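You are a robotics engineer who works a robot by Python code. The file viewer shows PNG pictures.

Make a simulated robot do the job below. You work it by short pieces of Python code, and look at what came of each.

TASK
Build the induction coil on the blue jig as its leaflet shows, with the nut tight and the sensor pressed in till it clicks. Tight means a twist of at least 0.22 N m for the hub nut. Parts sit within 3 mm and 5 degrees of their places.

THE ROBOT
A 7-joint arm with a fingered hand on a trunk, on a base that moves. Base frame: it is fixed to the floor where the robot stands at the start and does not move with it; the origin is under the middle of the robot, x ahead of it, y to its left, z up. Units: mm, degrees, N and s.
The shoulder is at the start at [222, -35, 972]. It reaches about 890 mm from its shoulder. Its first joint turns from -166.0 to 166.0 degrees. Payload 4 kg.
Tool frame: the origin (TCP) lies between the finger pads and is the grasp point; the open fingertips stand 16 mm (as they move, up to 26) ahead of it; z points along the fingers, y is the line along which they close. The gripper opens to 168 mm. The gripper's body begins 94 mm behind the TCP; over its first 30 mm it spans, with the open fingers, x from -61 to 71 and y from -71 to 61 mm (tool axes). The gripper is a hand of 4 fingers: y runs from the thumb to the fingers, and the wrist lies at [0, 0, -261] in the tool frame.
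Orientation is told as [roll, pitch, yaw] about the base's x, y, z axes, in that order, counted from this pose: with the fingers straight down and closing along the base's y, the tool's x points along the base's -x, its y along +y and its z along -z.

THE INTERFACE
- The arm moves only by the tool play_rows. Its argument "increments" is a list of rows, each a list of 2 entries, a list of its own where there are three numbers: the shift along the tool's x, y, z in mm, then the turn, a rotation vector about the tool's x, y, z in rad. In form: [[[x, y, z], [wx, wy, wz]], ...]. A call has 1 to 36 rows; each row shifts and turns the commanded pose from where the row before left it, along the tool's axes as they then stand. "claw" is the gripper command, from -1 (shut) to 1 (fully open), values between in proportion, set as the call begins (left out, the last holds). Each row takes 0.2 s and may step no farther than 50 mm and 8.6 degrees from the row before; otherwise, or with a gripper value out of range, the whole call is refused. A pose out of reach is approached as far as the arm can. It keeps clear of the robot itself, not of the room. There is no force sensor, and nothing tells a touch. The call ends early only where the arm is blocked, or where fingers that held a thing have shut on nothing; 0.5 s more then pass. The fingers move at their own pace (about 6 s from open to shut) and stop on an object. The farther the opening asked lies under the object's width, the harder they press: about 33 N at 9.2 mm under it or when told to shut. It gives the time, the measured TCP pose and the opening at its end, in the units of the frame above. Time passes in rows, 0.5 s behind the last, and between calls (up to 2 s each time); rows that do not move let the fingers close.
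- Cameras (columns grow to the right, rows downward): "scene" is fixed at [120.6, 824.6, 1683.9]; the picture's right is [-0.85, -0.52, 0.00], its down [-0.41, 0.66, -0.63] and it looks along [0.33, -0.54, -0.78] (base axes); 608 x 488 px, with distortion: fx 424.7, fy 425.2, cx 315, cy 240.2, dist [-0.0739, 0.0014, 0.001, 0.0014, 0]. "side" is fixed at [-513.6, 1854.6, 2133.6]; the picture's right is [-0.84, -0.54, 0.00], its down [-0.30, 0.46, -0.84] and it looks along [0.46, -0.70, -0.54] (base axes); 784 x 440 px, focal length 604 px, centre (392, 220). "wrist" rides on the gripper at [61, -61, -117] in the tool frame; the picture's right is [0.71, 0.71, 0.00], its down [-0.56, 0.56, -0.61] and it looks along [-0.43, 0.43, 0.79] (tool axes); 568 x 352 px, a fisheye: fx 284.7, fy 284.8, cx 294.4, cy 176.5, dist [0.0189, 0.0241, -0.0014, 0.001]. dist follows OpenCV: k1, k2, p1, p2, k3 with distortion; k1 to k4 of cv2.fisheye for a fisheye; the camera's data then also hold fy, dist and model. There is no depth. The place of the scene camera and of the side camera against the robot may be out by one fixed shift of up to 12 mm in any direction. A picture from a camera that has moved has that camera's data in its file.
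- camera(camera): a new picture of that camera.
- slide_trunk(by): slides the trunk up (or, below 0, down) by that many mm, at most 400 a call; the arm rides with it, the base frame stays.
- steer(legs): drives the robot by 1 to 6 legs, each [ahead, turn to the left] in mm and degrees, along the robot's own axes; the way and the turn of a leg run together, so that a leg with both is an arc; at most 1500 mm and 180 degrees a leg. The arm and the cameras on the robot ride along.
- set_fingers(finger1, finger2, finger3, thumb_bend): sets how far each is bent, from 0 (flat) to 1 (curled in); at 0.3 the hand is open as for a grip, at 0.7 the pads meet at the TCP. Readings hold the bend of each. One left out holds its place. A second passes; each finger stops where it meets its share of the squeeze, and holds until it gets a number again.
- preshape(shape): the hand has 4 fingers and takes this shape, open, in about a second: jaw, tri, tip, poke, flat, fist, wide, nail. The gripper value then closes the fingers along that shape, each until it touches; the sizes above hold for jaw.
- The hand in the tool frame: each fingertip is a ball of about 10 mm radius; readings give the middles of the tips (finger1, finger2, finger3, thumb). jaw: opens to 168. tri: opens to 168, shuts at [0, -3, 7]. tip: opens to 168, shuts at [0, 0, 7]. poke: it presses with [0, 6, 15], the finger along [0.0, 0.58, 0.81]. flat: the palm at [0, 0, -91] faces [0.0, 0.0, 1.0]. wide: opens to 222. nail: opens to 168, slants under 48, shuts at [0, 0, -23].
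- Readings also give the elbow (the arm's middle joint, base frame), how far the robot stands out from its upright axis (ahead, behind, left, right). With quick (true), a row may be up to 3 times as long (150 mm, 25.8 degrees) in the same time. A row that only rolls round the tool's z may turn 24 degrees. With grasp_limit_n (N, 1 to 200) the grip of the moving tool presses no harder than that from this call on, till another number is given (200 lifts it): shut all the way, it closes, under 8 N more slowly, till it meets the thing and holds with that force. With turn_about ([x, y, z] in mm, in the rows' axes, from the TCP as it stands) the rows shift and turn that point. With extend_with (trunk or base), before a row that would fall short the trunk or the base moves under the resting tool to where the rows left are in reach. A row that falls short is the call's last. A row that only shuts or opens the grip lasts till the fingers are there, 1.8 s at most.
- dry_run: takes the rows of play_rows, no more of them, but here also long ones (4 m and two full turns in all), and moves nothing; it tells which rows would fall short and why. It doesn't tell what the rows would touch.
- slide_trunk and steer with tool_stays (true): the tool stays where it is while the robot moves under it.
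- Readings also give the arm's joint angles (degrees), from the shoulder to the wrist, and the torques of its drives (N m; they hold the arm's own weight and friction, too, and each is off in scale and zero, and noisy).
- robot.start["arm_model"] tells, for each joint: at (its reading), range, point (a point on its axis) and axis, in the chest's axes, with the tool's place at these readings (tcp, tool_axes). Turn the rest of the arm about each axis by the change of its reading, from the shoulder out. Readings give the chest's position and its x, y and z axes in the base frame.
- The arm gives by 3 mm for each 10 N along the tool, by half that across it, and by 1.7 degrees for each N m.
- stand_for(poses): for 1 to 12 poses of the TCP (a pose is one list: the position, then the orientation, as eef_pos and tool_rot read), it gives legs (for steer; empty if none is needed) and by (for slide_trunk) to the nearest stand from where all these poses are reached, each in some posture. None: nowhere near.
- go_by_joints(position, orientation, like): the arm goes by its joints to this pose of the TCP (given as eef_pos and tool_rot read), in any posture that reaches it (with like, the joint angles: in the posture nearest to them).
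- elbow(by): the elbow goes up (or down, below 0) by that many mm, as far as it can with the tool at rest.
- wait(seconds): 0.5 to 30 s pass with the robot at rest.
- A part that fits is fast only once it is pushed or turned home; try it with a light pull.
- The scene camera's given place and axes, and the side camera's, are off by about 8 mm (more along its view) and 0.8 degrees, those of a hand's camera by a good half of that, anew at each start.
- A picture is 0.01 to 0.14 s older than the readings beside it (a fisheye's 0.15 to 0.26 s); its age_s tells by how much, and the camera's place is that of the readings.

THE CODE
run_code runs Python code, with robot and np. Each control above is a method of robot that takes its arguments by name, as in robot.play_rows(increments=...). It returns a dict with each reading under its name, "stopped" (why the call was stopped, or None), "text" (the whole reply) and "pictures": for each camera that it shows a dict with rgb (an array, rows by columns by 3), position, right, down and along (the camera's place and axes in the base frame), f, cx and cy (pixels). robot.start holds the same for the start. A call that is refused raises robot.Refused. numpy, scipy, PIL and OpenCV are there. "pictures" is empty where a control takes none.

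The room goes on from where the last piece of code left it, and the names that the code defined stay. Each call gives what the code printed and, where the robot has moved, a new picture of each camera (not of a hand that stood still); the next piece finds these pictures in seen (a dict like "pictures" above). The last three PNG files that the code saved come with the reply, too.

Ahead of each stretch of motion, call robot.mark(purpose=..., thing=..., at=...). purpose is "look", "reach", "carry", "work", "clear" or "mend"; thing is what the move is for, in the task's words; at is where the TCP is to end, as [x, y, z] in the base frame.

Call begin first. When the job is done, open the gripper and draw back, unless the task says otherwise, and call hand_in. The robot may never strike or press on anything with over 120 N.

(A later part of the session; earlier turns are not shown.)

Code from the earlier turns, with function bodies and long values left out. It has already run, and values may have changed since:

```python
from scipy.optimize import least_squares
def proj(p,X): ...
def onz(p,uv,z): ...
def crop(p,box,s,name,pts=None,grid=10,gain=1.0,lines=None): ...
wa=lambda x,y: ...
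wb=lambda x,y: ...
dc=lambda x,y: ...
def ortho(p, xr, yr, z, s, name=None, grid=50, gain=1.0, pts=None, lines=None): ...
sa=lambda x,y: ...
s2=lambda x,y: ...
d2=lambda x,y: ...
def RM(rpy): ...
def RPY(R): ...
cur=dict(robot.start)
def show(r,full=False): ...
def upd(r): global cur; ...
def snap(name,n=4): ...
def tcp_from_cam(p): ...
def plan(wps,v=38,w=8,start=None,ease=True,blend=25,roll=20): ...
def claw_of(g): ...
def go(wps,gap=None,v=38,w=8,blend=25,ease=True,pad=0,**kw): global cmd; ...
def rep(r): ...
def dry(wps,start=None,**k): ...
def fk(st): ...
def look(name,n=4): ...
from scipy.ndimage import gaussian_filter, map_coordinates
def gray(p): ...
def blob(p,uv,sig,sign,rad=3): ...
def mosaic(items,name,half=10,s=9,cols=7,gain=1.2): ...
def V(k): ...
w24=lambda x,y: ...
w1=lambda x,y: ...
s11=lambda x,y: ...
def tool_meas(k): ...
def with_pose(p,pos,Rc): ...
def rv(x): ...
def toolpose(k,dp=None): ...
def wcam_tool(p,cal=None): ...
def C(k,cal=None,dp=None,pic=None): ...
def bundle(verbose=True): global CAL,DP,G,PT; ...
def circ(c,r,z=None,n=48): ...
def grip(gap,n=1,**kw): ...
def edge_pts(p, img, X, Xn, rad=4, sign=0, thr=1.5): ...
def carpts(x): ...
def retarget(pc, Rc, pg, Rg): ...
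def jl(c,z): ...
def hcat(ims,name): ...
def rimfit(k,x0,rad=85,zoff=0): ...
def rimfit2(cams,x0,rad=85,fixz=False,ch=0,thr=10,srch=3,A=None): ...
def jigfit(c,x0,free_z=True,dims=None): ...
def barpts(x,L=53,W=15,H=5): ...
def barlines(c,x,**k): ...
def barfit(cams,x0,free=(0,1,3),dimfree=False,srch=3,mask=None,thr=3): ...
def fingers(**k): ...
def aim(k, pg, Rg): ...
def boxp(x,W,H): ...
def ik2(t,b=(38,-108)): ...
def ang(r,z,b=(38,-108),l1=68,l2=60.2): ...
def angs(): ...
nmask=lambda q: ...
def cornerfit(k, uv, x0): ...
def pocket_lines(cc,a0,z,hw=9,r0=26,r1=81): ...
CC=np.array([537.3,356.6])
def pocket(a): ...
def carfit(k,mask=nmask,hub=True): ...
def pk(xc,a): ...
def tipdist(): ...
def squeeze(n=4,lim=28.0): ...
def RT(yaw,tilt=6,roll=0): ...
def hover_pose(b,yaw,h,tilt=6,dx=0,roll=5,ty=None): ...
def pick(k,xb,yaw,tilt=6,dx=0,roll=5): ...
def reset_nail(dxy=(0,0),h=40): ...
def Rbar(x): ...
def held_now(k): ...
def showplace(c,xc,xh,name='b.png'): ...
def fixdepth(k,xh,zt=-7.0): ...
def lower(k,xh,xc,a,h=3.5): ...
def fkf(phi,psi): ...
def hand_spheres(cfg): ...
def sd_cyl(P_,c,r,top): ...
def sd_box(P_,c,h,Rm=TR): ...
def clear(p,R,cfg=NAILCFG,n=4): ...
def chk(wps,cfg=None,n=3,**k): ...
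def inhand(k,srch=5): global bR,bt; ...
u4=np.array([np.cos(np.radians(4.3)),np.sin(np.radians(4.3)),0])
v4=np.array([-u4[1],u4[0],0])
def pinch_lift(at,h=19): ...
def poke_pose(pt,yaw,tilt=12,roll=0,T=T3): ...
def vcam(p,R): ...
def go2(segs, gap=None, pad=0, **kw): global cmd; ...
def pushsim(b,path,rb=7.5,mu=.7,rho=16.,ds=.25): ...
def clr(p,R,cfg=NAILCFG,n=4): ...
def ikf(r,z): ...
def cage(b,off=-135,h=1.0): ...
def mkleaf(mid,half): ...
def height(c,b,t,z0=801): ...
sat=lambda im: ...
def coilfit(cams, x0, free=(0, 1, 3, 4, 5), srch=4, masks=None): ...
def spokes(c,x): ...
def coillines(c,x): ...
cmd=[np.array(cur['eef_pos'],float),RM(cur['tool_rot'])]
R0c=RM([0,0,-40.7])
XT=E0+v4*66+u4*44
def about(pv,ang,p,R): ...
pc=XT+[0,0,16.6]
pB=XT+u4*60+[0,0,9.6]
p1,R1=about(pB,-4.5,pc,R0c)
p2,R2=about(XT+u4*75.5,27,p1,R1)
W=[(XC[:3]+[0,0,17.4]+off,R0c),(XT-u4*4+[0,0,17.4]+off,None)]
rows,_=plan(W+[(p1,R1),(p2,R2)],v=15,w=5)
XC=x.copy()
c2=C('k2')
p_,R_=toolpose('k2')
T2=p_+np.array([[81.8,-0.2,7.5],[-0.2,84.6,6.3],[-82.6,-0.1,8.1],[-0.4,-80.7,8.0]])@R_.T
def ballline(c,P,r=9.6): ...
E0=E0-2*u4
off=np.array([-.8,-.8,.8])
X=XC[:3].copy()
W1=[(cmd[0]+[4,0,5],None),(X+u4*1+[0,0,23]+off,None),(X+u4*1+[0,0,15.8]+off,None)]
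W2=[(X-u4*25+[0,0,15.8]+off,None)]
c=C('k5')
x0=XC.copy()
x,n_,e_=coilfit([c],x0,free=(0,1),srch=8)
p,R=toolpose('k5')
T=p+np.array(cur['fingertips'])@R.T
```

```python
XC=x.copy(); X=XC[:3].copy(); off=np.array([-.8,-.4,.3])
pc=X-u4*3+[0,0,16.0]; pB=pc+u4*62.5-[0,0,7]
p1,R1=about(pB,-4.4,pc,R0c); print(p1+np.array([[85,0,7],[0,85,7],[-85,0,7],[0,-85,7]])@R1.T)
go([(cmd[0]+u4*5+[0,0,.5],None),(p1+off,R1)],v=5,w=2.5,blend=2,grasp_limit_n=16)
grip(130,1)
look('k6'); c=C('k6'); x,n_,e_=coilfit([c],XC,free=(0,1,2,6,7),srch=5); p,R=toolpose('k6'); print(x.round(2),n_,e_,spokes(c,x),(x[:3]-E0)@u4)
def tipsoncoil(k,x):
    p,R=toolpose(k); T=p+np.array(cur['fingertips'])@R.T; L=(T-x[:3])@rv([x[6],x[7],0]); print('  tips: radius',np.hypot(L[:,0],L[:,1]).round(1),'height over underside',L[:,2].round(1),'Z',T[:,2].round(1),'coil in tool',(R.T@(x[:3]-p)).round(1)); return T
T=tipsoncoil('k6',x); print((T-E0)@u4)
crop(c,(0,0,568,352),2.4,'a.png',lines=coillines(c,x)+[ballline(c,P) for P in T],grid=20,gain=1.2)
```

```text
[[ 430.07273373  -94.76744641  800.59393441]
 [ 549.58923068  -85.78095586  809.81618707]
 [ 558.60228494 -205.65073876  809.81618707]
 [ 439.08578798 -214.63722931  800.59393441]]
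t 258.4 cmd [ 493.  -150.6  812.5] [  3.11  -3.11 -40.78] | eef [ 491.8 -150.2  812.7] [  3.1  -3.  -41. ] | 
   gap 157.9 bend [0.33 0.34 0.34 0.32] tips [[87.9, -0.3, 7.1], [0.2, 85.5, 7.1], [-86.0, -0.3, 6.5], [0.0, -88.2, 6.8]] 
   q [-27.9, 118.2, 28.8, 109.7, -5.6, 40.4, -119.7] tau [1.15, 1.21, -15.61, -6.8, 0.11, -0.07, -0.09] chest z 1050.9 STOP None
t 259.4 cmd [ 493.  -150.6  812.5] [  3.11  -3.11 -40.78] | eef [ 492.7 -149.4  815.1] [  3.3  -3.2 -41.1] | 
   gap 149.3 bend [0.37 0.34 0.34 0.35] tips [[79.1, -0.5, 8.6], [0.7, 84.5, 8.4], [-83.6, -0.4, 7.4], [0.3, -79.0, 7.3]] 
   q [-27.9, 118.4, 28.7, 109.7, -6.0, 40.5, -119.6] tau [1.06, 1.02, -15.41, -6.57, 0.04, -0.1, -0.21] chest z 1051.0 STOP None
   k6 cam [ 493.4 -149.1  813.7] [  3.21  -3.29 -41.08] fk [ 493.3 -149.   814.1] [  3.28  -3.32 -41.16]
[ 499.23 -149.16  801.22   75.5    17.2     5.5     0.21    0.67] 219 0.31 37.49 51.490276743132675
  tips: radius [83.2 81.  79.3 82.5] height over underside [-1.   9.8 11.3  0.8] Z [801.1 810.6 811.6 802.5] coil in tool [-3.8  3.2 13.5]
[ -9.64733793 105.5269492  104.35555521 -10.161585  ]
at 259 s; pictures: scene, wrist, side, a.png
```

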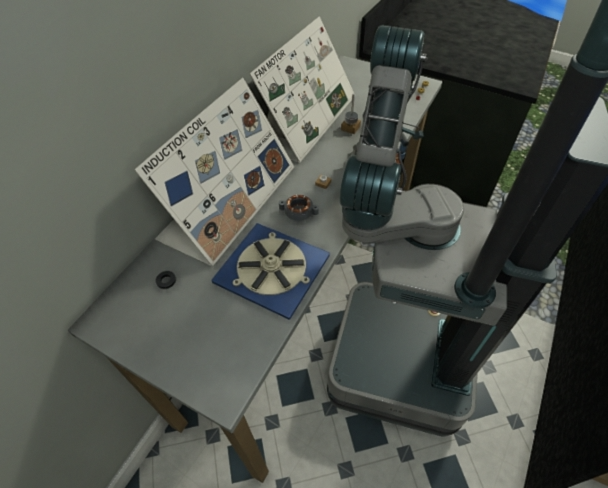

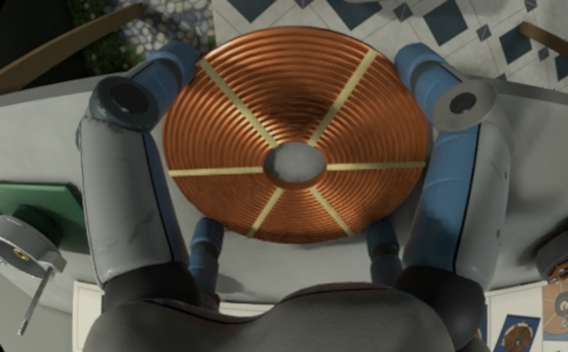

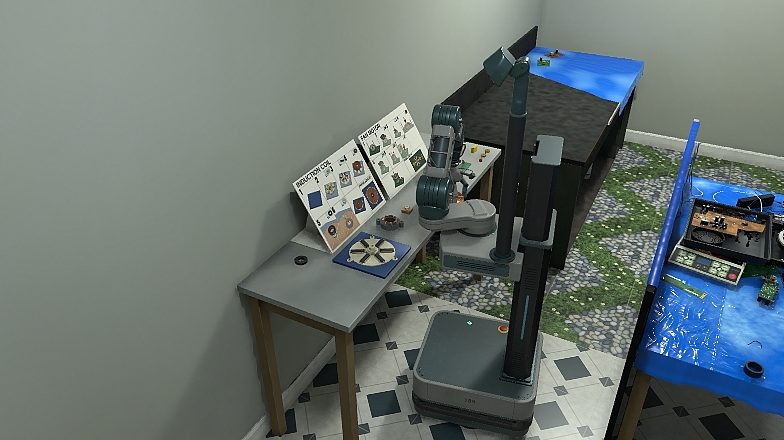

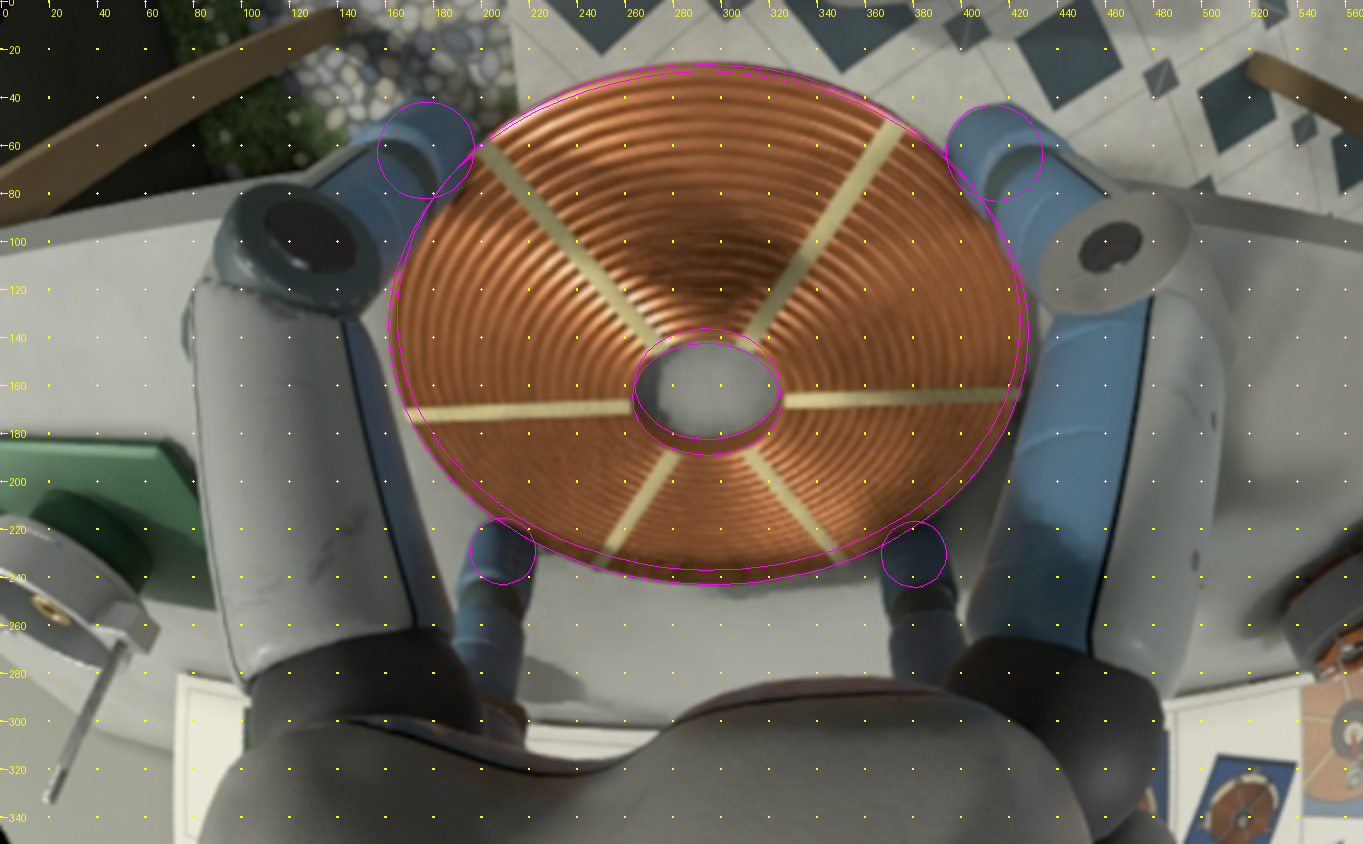

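```python
XC=x.copy(); XC[2]=801; XC[6:]=0; X=XC[:3].copy(); pv=X+u4*75.5; pF=X-u4*61
pS,RS=cmd[0].copy(),cmd[1].copy()
def lever(th,rel): p,R=about(pF,rel,pS,RS); return about(pv,th,p,R)
W=[lever(6,1),lever(12,2.2),lever(17,4),lever(22,5.8)]
for p,R in W: print((p+np.array(cur['fingertips'])@R.T)[:,2].round(1))
JC=[ikf(82,7.5)]*4
chk(W,JC,v=8,w=3.5,blend=0,n=5); rows,_=plan(W,v=8,w=3.5,blend=0); t=robot.dry_run(increments=rows)['text']; print(t); assert 'every row' in t
robot.mark(purpose='work',thing='coil',at=W[-1][0].round(1).tolist())
go(W,v=8,w=3.5,blend=0,pad=1)
look('k7'); c=C('k7'); x0=XC.copy(); x0[:3]=about(pv,23,X,np.eye(3))[0]; x0[6:8]=(v4*23)[:2]
x,n_,e_=coilfit([c],x0,free=(0,1,2,6,7),srch=10); print(x.round(2),n_,e_)
T=tipsoncoil('k7',x)
crop(c,(0,0,568,352),2.4,'a.png',lines=coillines(c,x)+[ballline(c,P) for P in T],grid=20,gain=1.2)
```

```text
[814.  808.9 809.9 815.3]
[828.2 808.7 809.8 829.5]
[839.9 807.1 808.1 841.1]
[851.3 805.5 806.6 852.4]
9 [(-9.7, 'coil', 'f2tip', 8), (54.9, 'rblock', 'f3dist', 8), (59.9, 'rotor', 'f3prox', 8), (87.4, 'sblock', 'f2dist', 8), (96.5, 'sensor', 'f2dist', 8)]
every row is in reach
fingertips at the last pose, as now bent (base frame): [[443.0, -98.0, 851.0], [548.0, -86.0, 806.0], [557.0, -205.0, 807.0], [451.0, -209.0, 852.0]]
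t 261.5 cmd [ 502.  -150.   836.8] [-17.01  16.31 -43.16] | eef [ 504.1 -150.1  840.5] [-15.4  14.6 -42.6] | 
   gap 149.3 bend [0.37 0.34 0.34 0.35] tips [[79.1, -0.5, 8.6], [-0.4, 85.1, 6.9], [-85.1, 0.3, 7.0], [0.3, -79.0, 7.3]] 
   q [-24.9, 91.9, 35.7, 96.7, 31.9, 55.5, -125.8] tau [1.43, 1.74, -11.96, -2.41, 1.51, 0.2, -0.15] chest z 1051.0 STOP None
   k7 cam [ 503.8 -149.8  841. ] [-15.38  14.66 -42.52] fk [ 503.9 -149.8  841. ] [-15.45  14.57 -42.59]
[ 504.13 -149.67  828.97   75.5    17.2     5.5    -1.68   22.43] 211 0.29
  tips: radius [82.2 81.7 82.1 82.5] height over underside [0.7 5.2 5.7 2.5] Z [852.9 812.5 812.8 854.5] coil in tool [-3.   3.3 11. ]
at 262 s; pictures: scene, wrist, side, a.png
```

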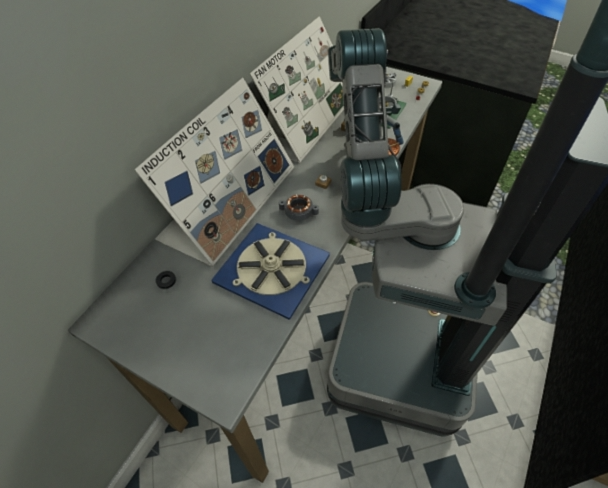

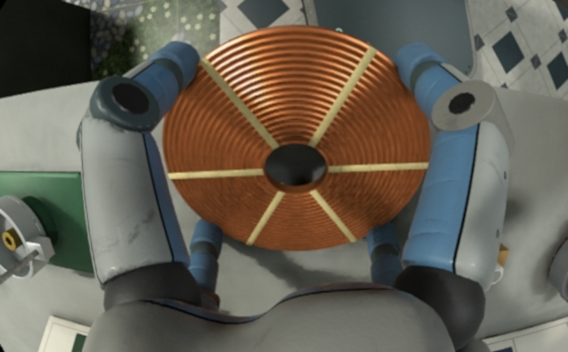

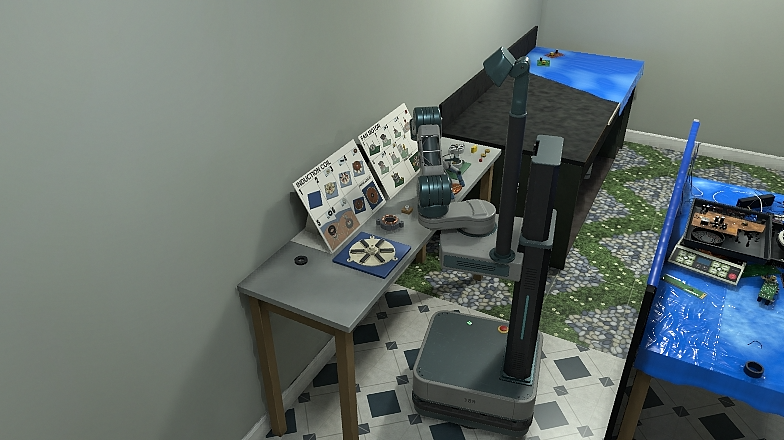

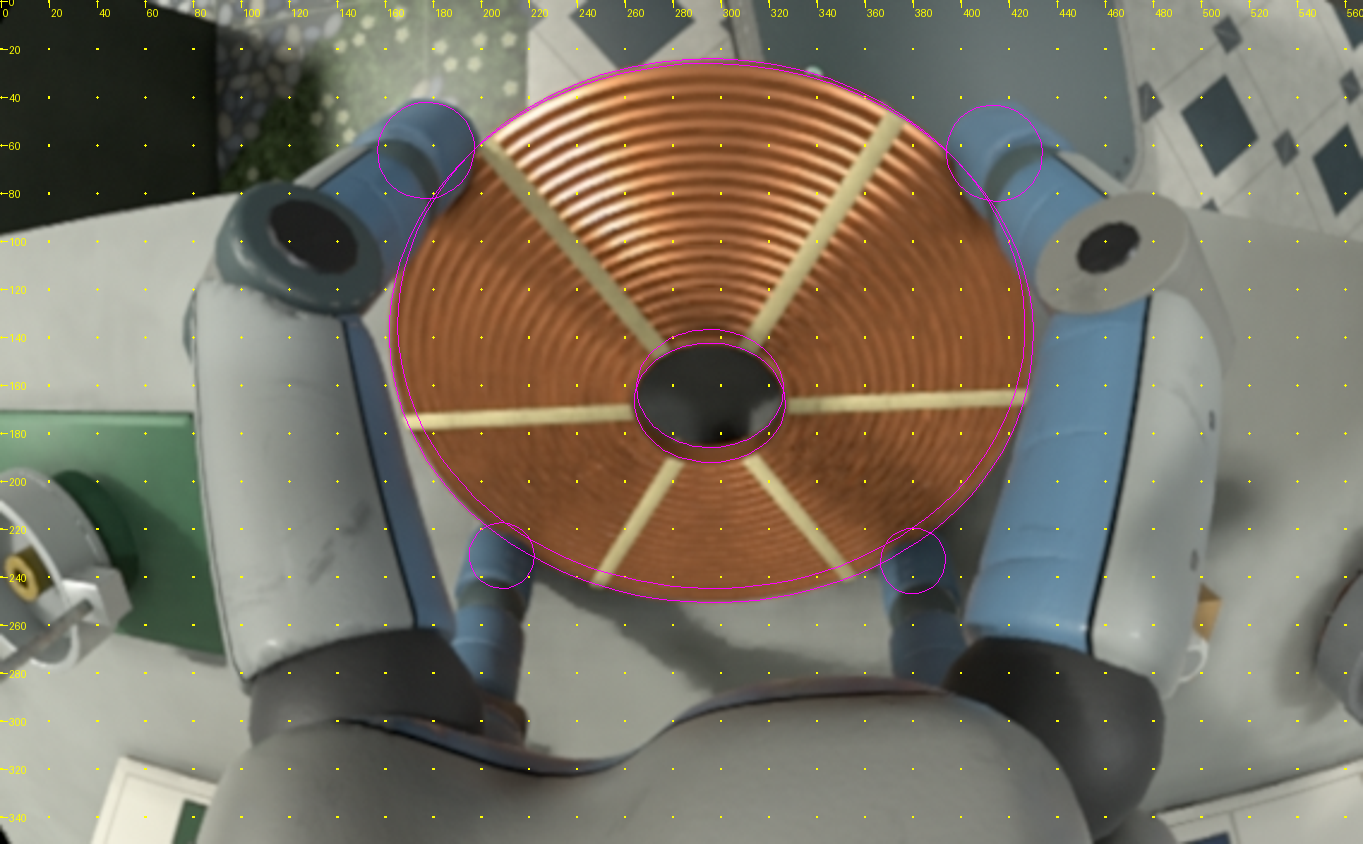

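```python
p,R=toolpose('k7'); ct=R.T@(x[:3]-p); cR=R.T@rv([x[6],x[7],0])
def coil_now(k):
    p,R=toolpose(k); n=(R@cR)[:,2]; n=n*np.sign(n[2]); w=np.degrees(np.cross([0,0,1.],n)); return np.r_[p+R@ct,75.5,17.2,5.5,w[:2]]
p1,R1=lever(24,7.0)
W2=[(p1+[0,0,14],None),([512,-147,856],R0c)]
robot.mark(purpose='carry',thing='coil',at=[533,356,834])
go2([([(p1,R1)],dict(v=8,w=2)),(W2,dict(v=7,w=4,blend=5))],pad=1)
look('k8'); c=C('k8'); x,n_,e_=coilfit([c],coil_now('k8'),free=(0,1,2,6,7),srch=7); print(x.round(2),n_,e_,spokes(c,x))
T=tipsoncoil('k8',x)
crop(c,(0,0,568,352),2.4,'a.png',lines=coillines(c,x)+[ballline(c,P) for P in T],grid=20,gain=1.2)
```

```text
t 264.8 cmd [ 512. -147.  856.] [  0.    0.  -40.7] | eef [ 511.2 -146.5  855.9] [  0.    0.  -40.7] | 
   gap 150.0 bend [0.37 0.34 0.34 0.35] tips [[80.0, 0.0, 8.2], [-0.4, 85.1, 6.9], [-83.7, 0.6, 7.5], [0.3, -79.0, 7.3]] 
   q [-30.0, 113.1, 25.4, 104.5, -0.1, 50.0, -116.4] tau [0.54, -0.07, -18.05, -9.59, 0.03, -0.03, -0.11] chest z 1051.2 STOP None
   k8 cam [ 511.6 -145.8  855.8] [ -0.04  -0.09 -40.74] fk [ 511.9 -145.2  855.9] [  0.02  -0.11 -40.73]
[ 516.21 -144.99  844.9    75.5    17.2     5.5     0.      2.3 ] 216 0.32 38.25
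  tips: radius [83.1 81.6 80.6 82.6] height over underside [0.  6.1 5.9 1.4] Z [847.6 848.9 848.5 848.6] coil in tool [-3.   3.5 11. ]
at 265 s; pictures: scene, wrist, side, a.png
```

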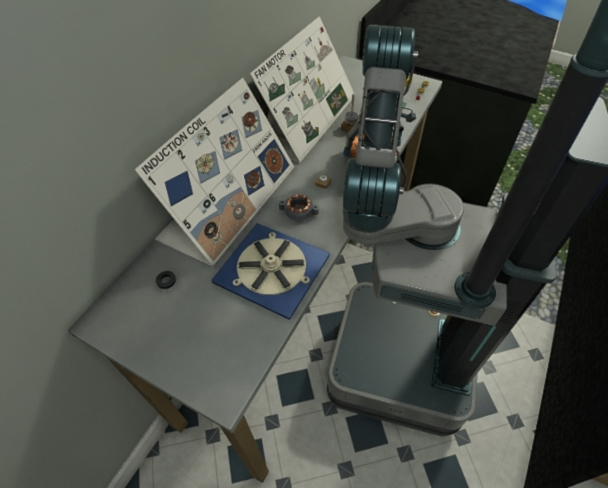

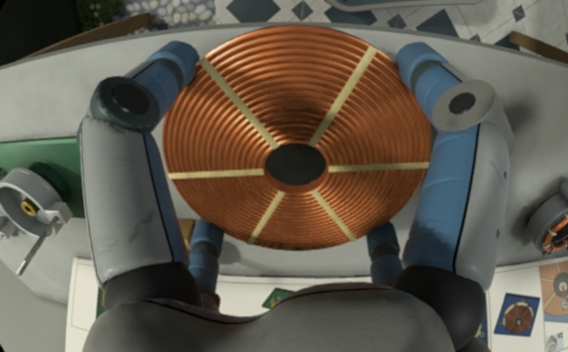

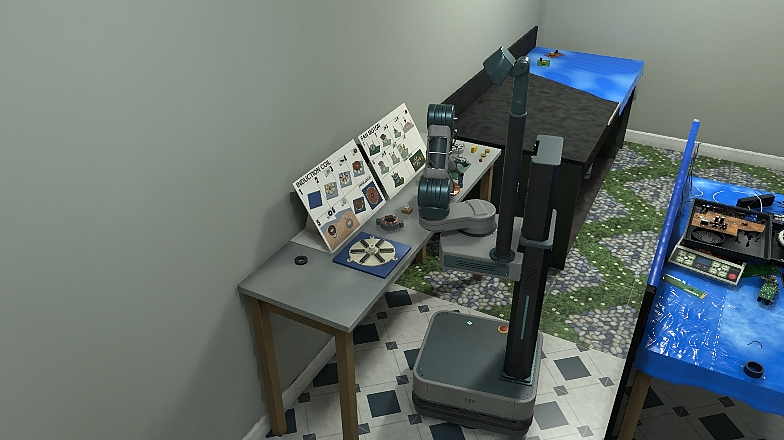

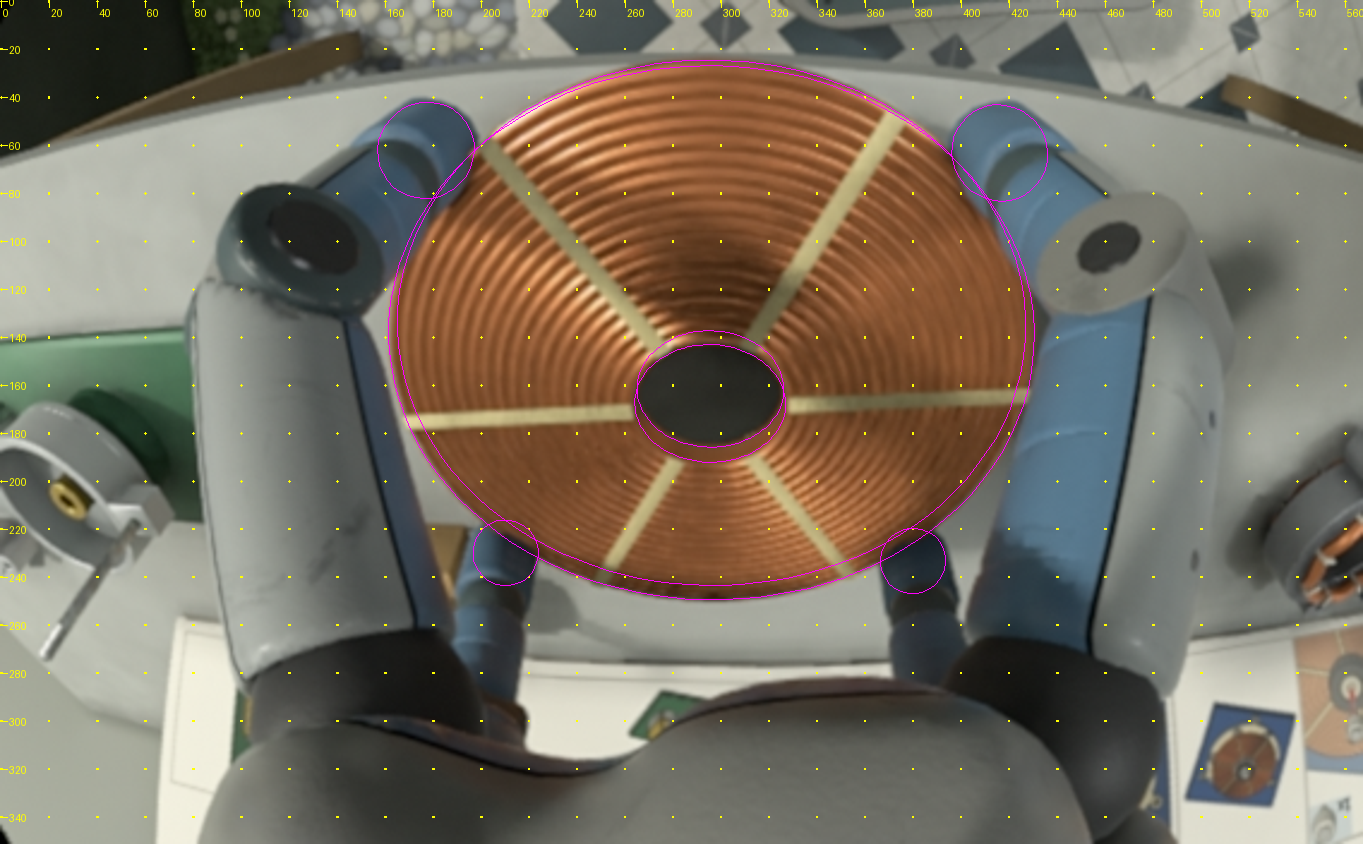

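```python
p,R=toolpose('k8'); ct=R.T@(x[:3]-p); cR=R.T@rv([x[6],x[7],0])
Rg=rv([0,0,34.3-38.25])@rv([-x[6],-x[7],0])@cmd[1]; print(RPY(Rg))
go([([514,-72,872],Rg)],v=22,pad=0)
look('k9'); c=C('k9'); x,n_,e_=coilfit([c],coil_now('k9'),free=(0,1,2,6,7),srch=5); print(x.round(2),n_,e_,spokes(c,x))
T=tipsoncoil('k9',x)
```

```text
[  1.49428479  -1.74365505 -44.67274047]
t 266.3 cmd [514. -72. 872.] [  1.49  -1.74 -44.67] | eef [512.8 -71.6 872.4] [  1.4  -1.7 -44.7] | 
   gap 150.1 bend [0.37 0.34 0.34 0.35] tips [[80.0, 0.0, 8.2], [-0.4, 85.1, 6.9], [-83.7, 0.6, 7.5], [0.3, -79.0, 7.3]] 
   q [-38.4, 116.6, 14.5, 117.2, -2.7, 47.1, -105.6] tau [0.84, -0.29, -14.91, -9.66, -0.27, -0.08, -0.13] chest z 1051.2 STOP None
   k9 cam [513.9 -71.  872.3] [  1.39  -1.71 -44.74] fk [512.7 -70.3 872. ] [  1.4   -1.66 -44.73]
[517.88 -70.58 861.18  75.5   17.2    5.5    0.02  -0.03] 214 0.3 34.45
  tips: radius [83.1 81.7 80.6 82.5] height over underside [0.4 6.1 6.  1.8] Z [861.6 867.4 867.2 862.9] coil in tool [-3.   3.3 11.2]
at 266 s; pictures: scene, wrist, side
```

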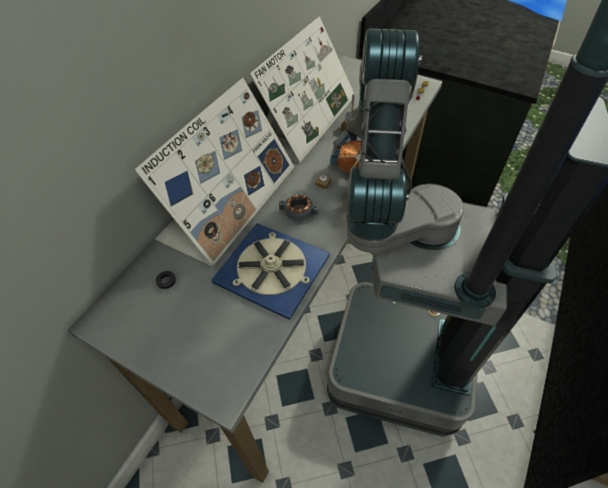

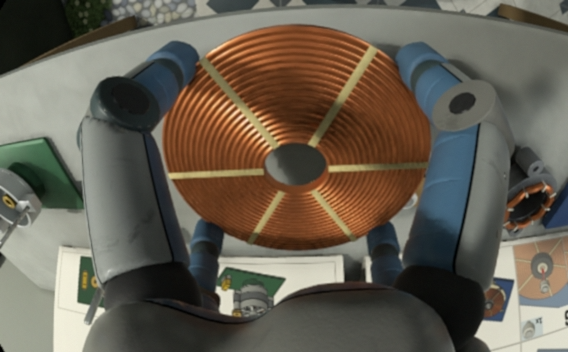

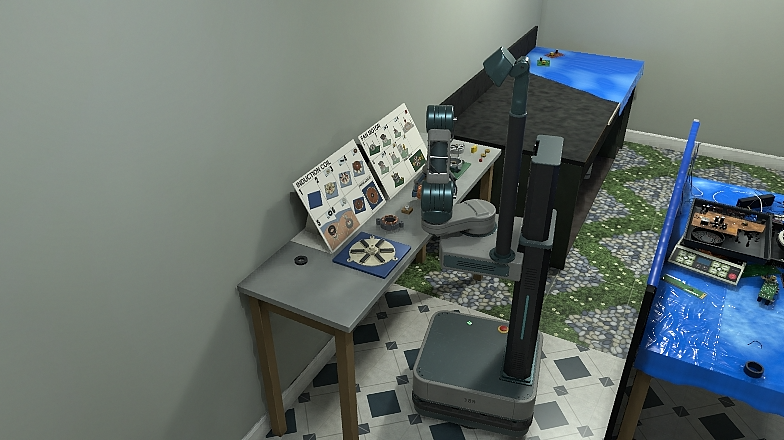

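```python
p,R=toolpose('k9'); ct=R.T@(x[:3]-p); cR=R.T@rv([x[6],x[7],0])
pg=np.r_[CC,849]-cmd[1]@ct+[0,-1.5,0]
W=[([535,130,876],None),(np.r_[pg[:2],874],None),(pg,None)]
chk(W,JC,v=32,blend=12,n=4)
go(W,v=32,blend=12,pad=2)
look('k10'); c=C('k10'); x,n_,e_=coilfit([c],coil_now('k10'),free=(0,1,2,6,7),srch=3); print(x.round(2),n_,e_,spokes(c,x))
T=tipsoncoil('k10',x)
xc=np.r_[CC,817]
crop(c,(130,0,460,270),4,'a.png',lines=coillines(c,x)[2:]+[proj(c,circ(xc,r,xc[2]+z)) for r,z in((4.5,26.2),(12,26.2),(85,0))],grid=20,gain=1.4)
```

```text
15 [(19.9, 'stator', 'f2tip', 4), (27.4, 'bjig', 'f1tip', 14), (33.0, 'sensor', 'f2tip', 1), (38.1, 'earF', 'f3tip', 9)]
t 270.2 cmd [532.4 354.8 860. ] [  1.49  -1.74 -44.67] | eef [532.7 353.9 858.4] [  1.4  -1.5 -44.6] | 
   gap 149.2 bend [0.36 0.34 0.34 0.35] tips [[80.0, 0.0, 8.2], [-0.4, 85.1, 6.9], [-83.7, 0.6, 7.5], [0.3, -79.0, 7.3]] 
   q [-74.7, 71.3, 8.4, 128.9, 1.0, 40.7, -26.8] tau [0.41, 0.39, -13.01, -8.52, -0.09, -0.15, -0.15] chest z 1051.2 STOP None
   k10 cam [531.4 354.2 860.4] [  1.37  -1.61 -44.66] fk [532.  355.6 858.7] [  1.45  -1.57 -44.59]
[536.87 355.13 848.33  75.5   17.2    5.5    0.07   0.31] 205 0.41 34.42
  tips: radius [83.1 81.6 80.7 82.5] height over underside [-0.   6.1  5.9  1.2] Z [848.7 854.3 853.9 849.8] coil in tool [-2.9  3.4 10.9]
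at 270 s; pictures: scene, wrist, side, a.png
```

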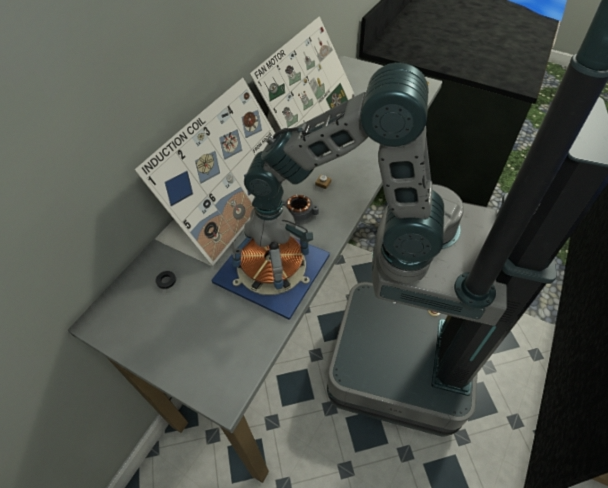

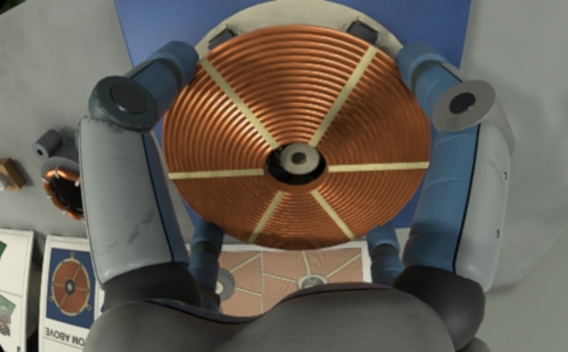

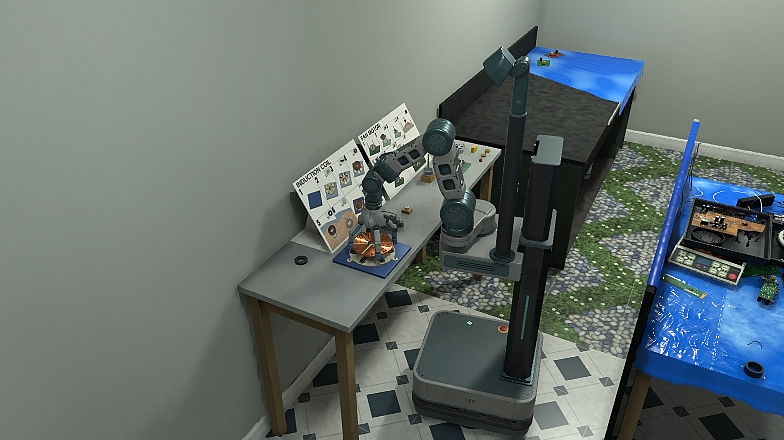

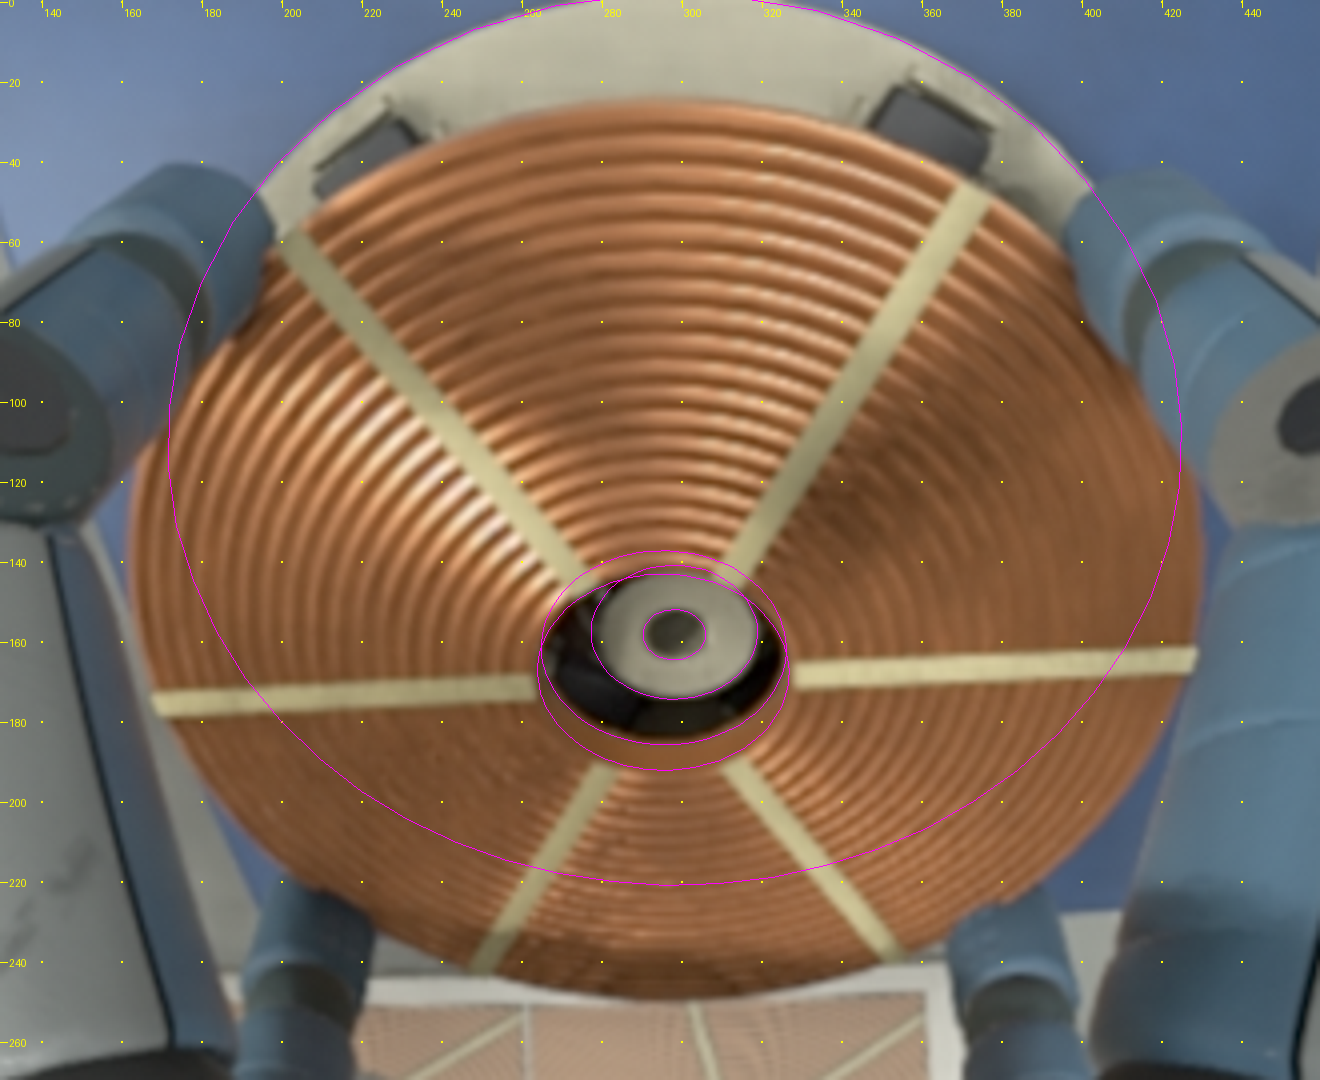

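```python
def hubfit(c,x0=None,rim=True,mask=None):
    x=np.r_[CC,817.] if x0 is None else np.array(x0,float); img=np.asarray(c['rgb'],float)[...,0]; Ah=np.radians(np.arange(0,360,15.)); A=np.radians(np.arange(0,360,2.))
    pts=lambda x,A,r=85,dz=0:x[:3]+np.c_[r*np.cos(A),r*np.sin(A),0*A+dz]
    im=np.asarray(c['rgb'],float)
    for it in range(4):
        e,n,ok=edge_pts(c,img,pts(x,A),pts(x,A+.01),rad=4,thr=8); q=proj(c,pts(x,A,89)); q2=proj(c,pts(x,A,83))
        g=lambda q,ch:map_coordinates(im[...,ch],[q[:,1],q[:,0]],order=1,mode='nearest')
        ok&=(g(q,2)>g(q,0)+15)&(g(q2,0)>g(q2,2))&(g(q2,1)>.85*g(q2,0))&rim
        e2,n2,ok2=edge_pts(c,img,pts(x,Ah,4.5,26.2),pts(x,Ah+.01,4.5,26.2),rad=4,thr=4)
        s=least_squares(lambda x:np.r_[((proj(c,pts(x,A))-e)*n).sum(1)[ok],((proj(c,pts(x,Ah,4.5,26.2))-e2)*n2).sum(1)[ok2],(x[2]-817)*.3],x,loss='cauchy',f_scale=.4); x=s.x
    print('   carrier',x.round(2),ok.sum(),ok2.sum(),np.median(np.abs(s.fun)).round(2)); return x
xc=hubfit(c); d=np.r_[xc[:2]-x[:2],xc[2]+13.5-x[2]]; print(d)
assert np.abs(d[:2]).max()<3
go([(cmd[0]+d*[1,1,.3],None),(cmd[0]+d,None)],v=6,blend=2,pad=1)
look('k11'); c=C('k11'); x,n_,e_=coilfit([c],coil_now('k11'),free=(0,1,2,6,7),srch=3); print(x.round(2),n_,e_,spokes(c,x)); xc=hubfit(c)
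crop(c,(230,110,360,220),10,'a.png',lines=coillines(c,x)[2:]+[proj(c,circ(xc,r,xc[2]+z)) for r,z in((4.5,26.2),(12,26.2),(15.7,11))],grid=10,gain=1.5)
```

```text
carrier [537.33 357.03 816.8 ] 36 24 0.11
[  0.46445871   1.9060975  -18.02342308]
t 271.9 cmd [532.9 356.8 842. ] [  1.49  -1.74 -44.67] | eef [531.6 357.8 841.2] [  1.1  -1.7 -44.5] | 
   gap 149.8 bend [0.37 0.34 0.34 0.35] tips [[80.0, 0.0, 8.2], [-0.4, 85.1, 6.9], [-83.7, 0.6, 7.5], [0.3, -79.0, 7.3]] 
   q [-79.2, 75.9, 13.9, 126.2, 1.2, 38.1, -27.0] tau [-0.01, -0.09, -12.89, -7.86, -0.21, -0.13, -0.03] chest z 1053.5 STOP None
   k11 cam [533.5 356.5 840.7] [  1.04  -1.47 -44.47] fk [533.  356.5 842.3] [  1.18  -1.64 -44.59]
[537.42 356.97 830.94  75.5   17.2    5.5   -0.19   0.32] 198 0.31 34.63
   carrier [538.03 356.45 816.9 ] 32 24 0.11
at 272 s; pictures: scene, wrist, side, a.png
```

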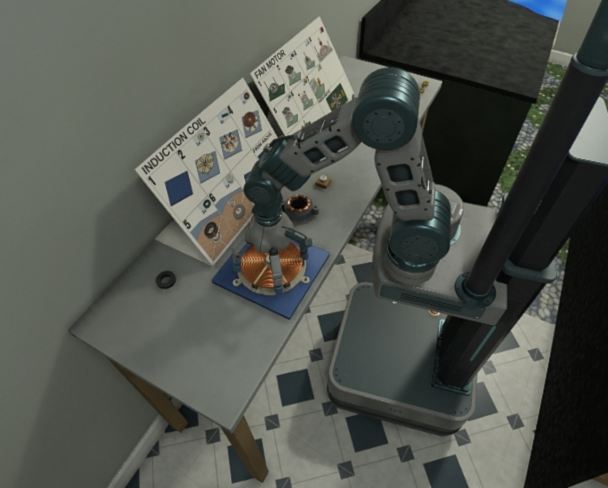

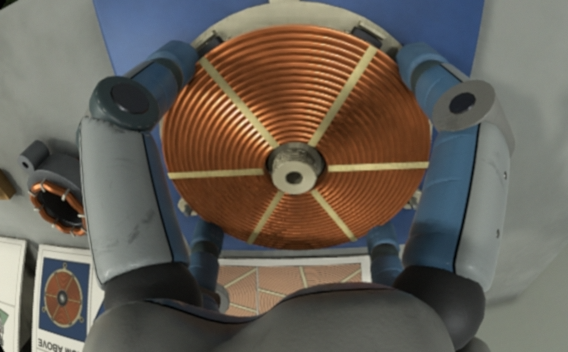

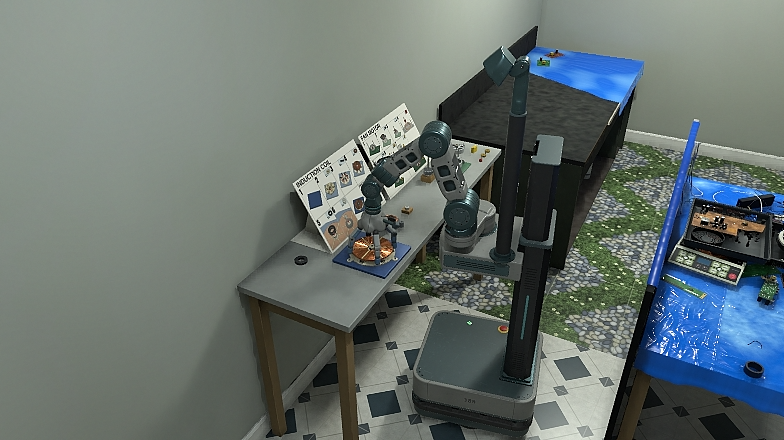

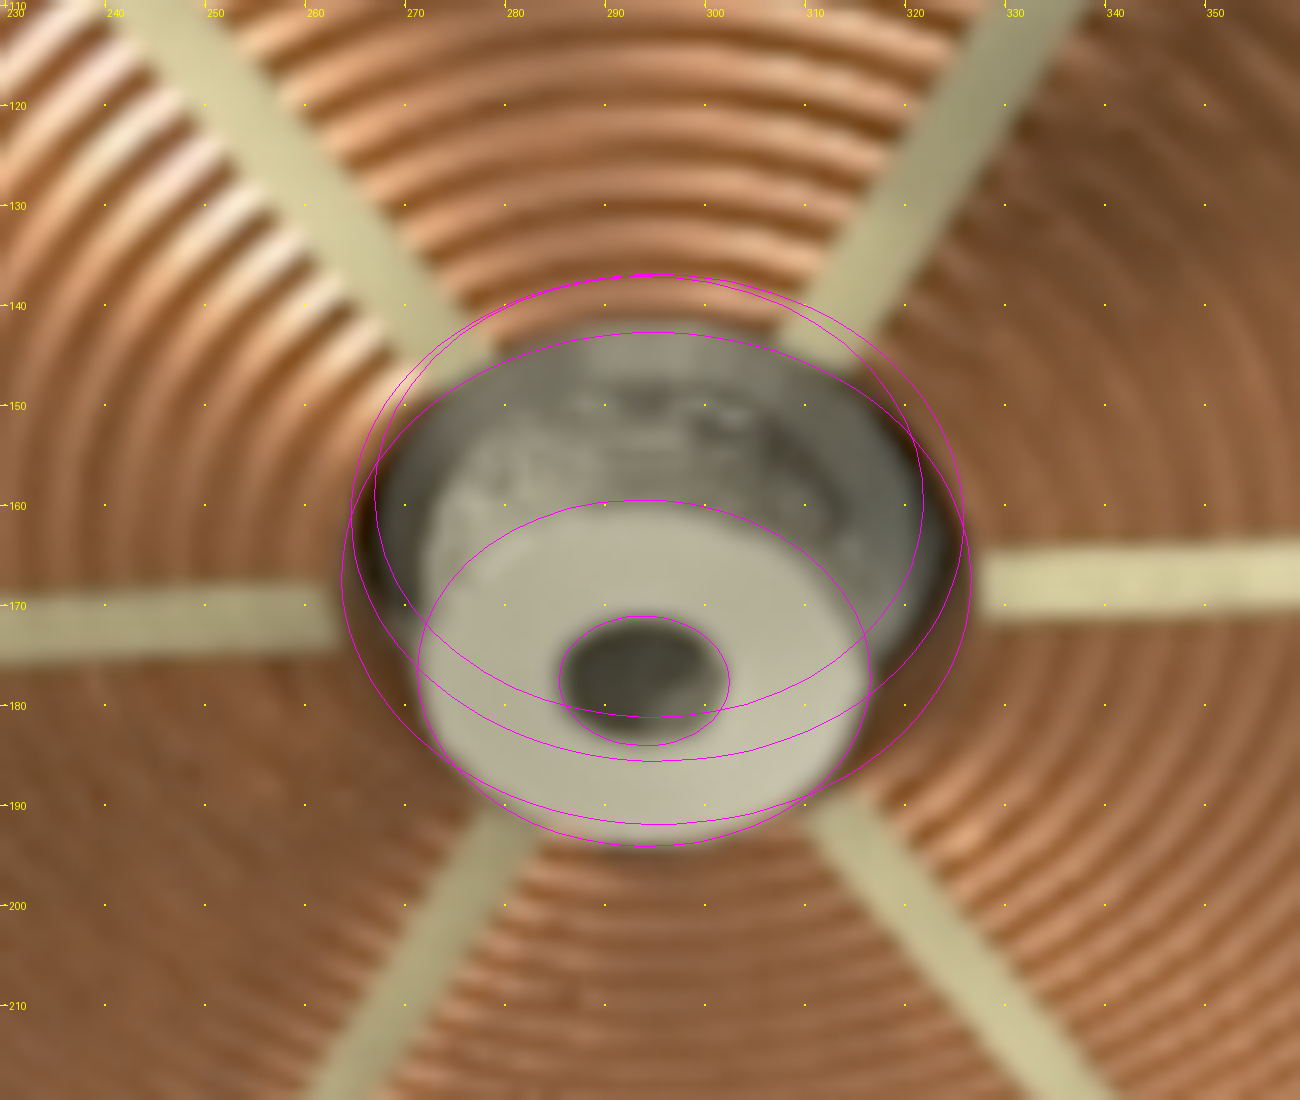

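```python
pg,Rg=about(x[:3],1.2,cmd[0],cmd[1]); pg=pg+[.5,-.3,-6.2]
go([(pg,Rg)],v=3,w=2)
look('k12'); c=C('k12'); x,n_,e_=coilfit([c],coil_now('k12'),free=(0,1,2,6,7),srch=4); print(x.round(2),n_,e_,spokes(c,x)); xc=hubfit(c)
ok=np.hypot(*(x[:2]-xc[:2]))<1.8 and x[2]-xc[2]<10.3
print(ok)
if ok:
    robot.mark(purpose='clear',thing='coil',at=(cmd[0]+[0,0,30]).round(1).tolist())
    grip(163,1)
    look('k13'); c=C('k13'); x0=x.copy(); x0[2]=xc[2]+6.5; x0[6:]=0; x,n_,e_=coilfit([c],x0,free=(0,1,2,6,7),srch=4); print(x.round(2),n_,e_,spokes(c,x)); xc=hubfit(c)
crop(c,(230,110,360,220),10,'a.png',lines=coillines(c,x)[2:]+[proj(c,circ(xc,r,xc[2]+z)) for r,z in((4.5,26.2),(12,26.2))],grid=10,gain=1.5)
crop(c,(130,0,460,270),4,'b.png',lines=coillines(c,x)[:2],grid=20,gain=1.4)
```

```text
t 273.2 cmd [533.6 356.5 835.9] [  0.59  -0.96 -44.65] | eef [532.9 357.2 837.9] [  0.7  -1.2 -44.5] | 
   gap 149.6 bend [0.37 0.34 0.34 0.35] tips [[80.0, 0.0, 8.2], [-0.4, 85.1, 6.9], [-83.7, 0.6, 7.5], [0.3, -79.0, 7.3]] 
   q [-78.6, 75.5, 14.9, 125.9, 1.0, 38.1, -27.1] tau [-0.31, 0.62, -10.93, -5.99, -0.21, -0.55, -0.03] chest z 1053.6 STOP None
   k12 cam [532.4 356.8 838.2] [  0.66  -1.2  -44.54] fk [533.2 355.9 838.2] [  0.65  -1.2  -44.54]
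[537.32 356.54 827.65  75.5   17.2    5.5   -0.27   0.63] 193 0.3 34.65
   carrier [537.25 356.87 816.83] 34 24 0.1
False
at 273 s; pictures: scene, wrist, side, a.png, b.png
```

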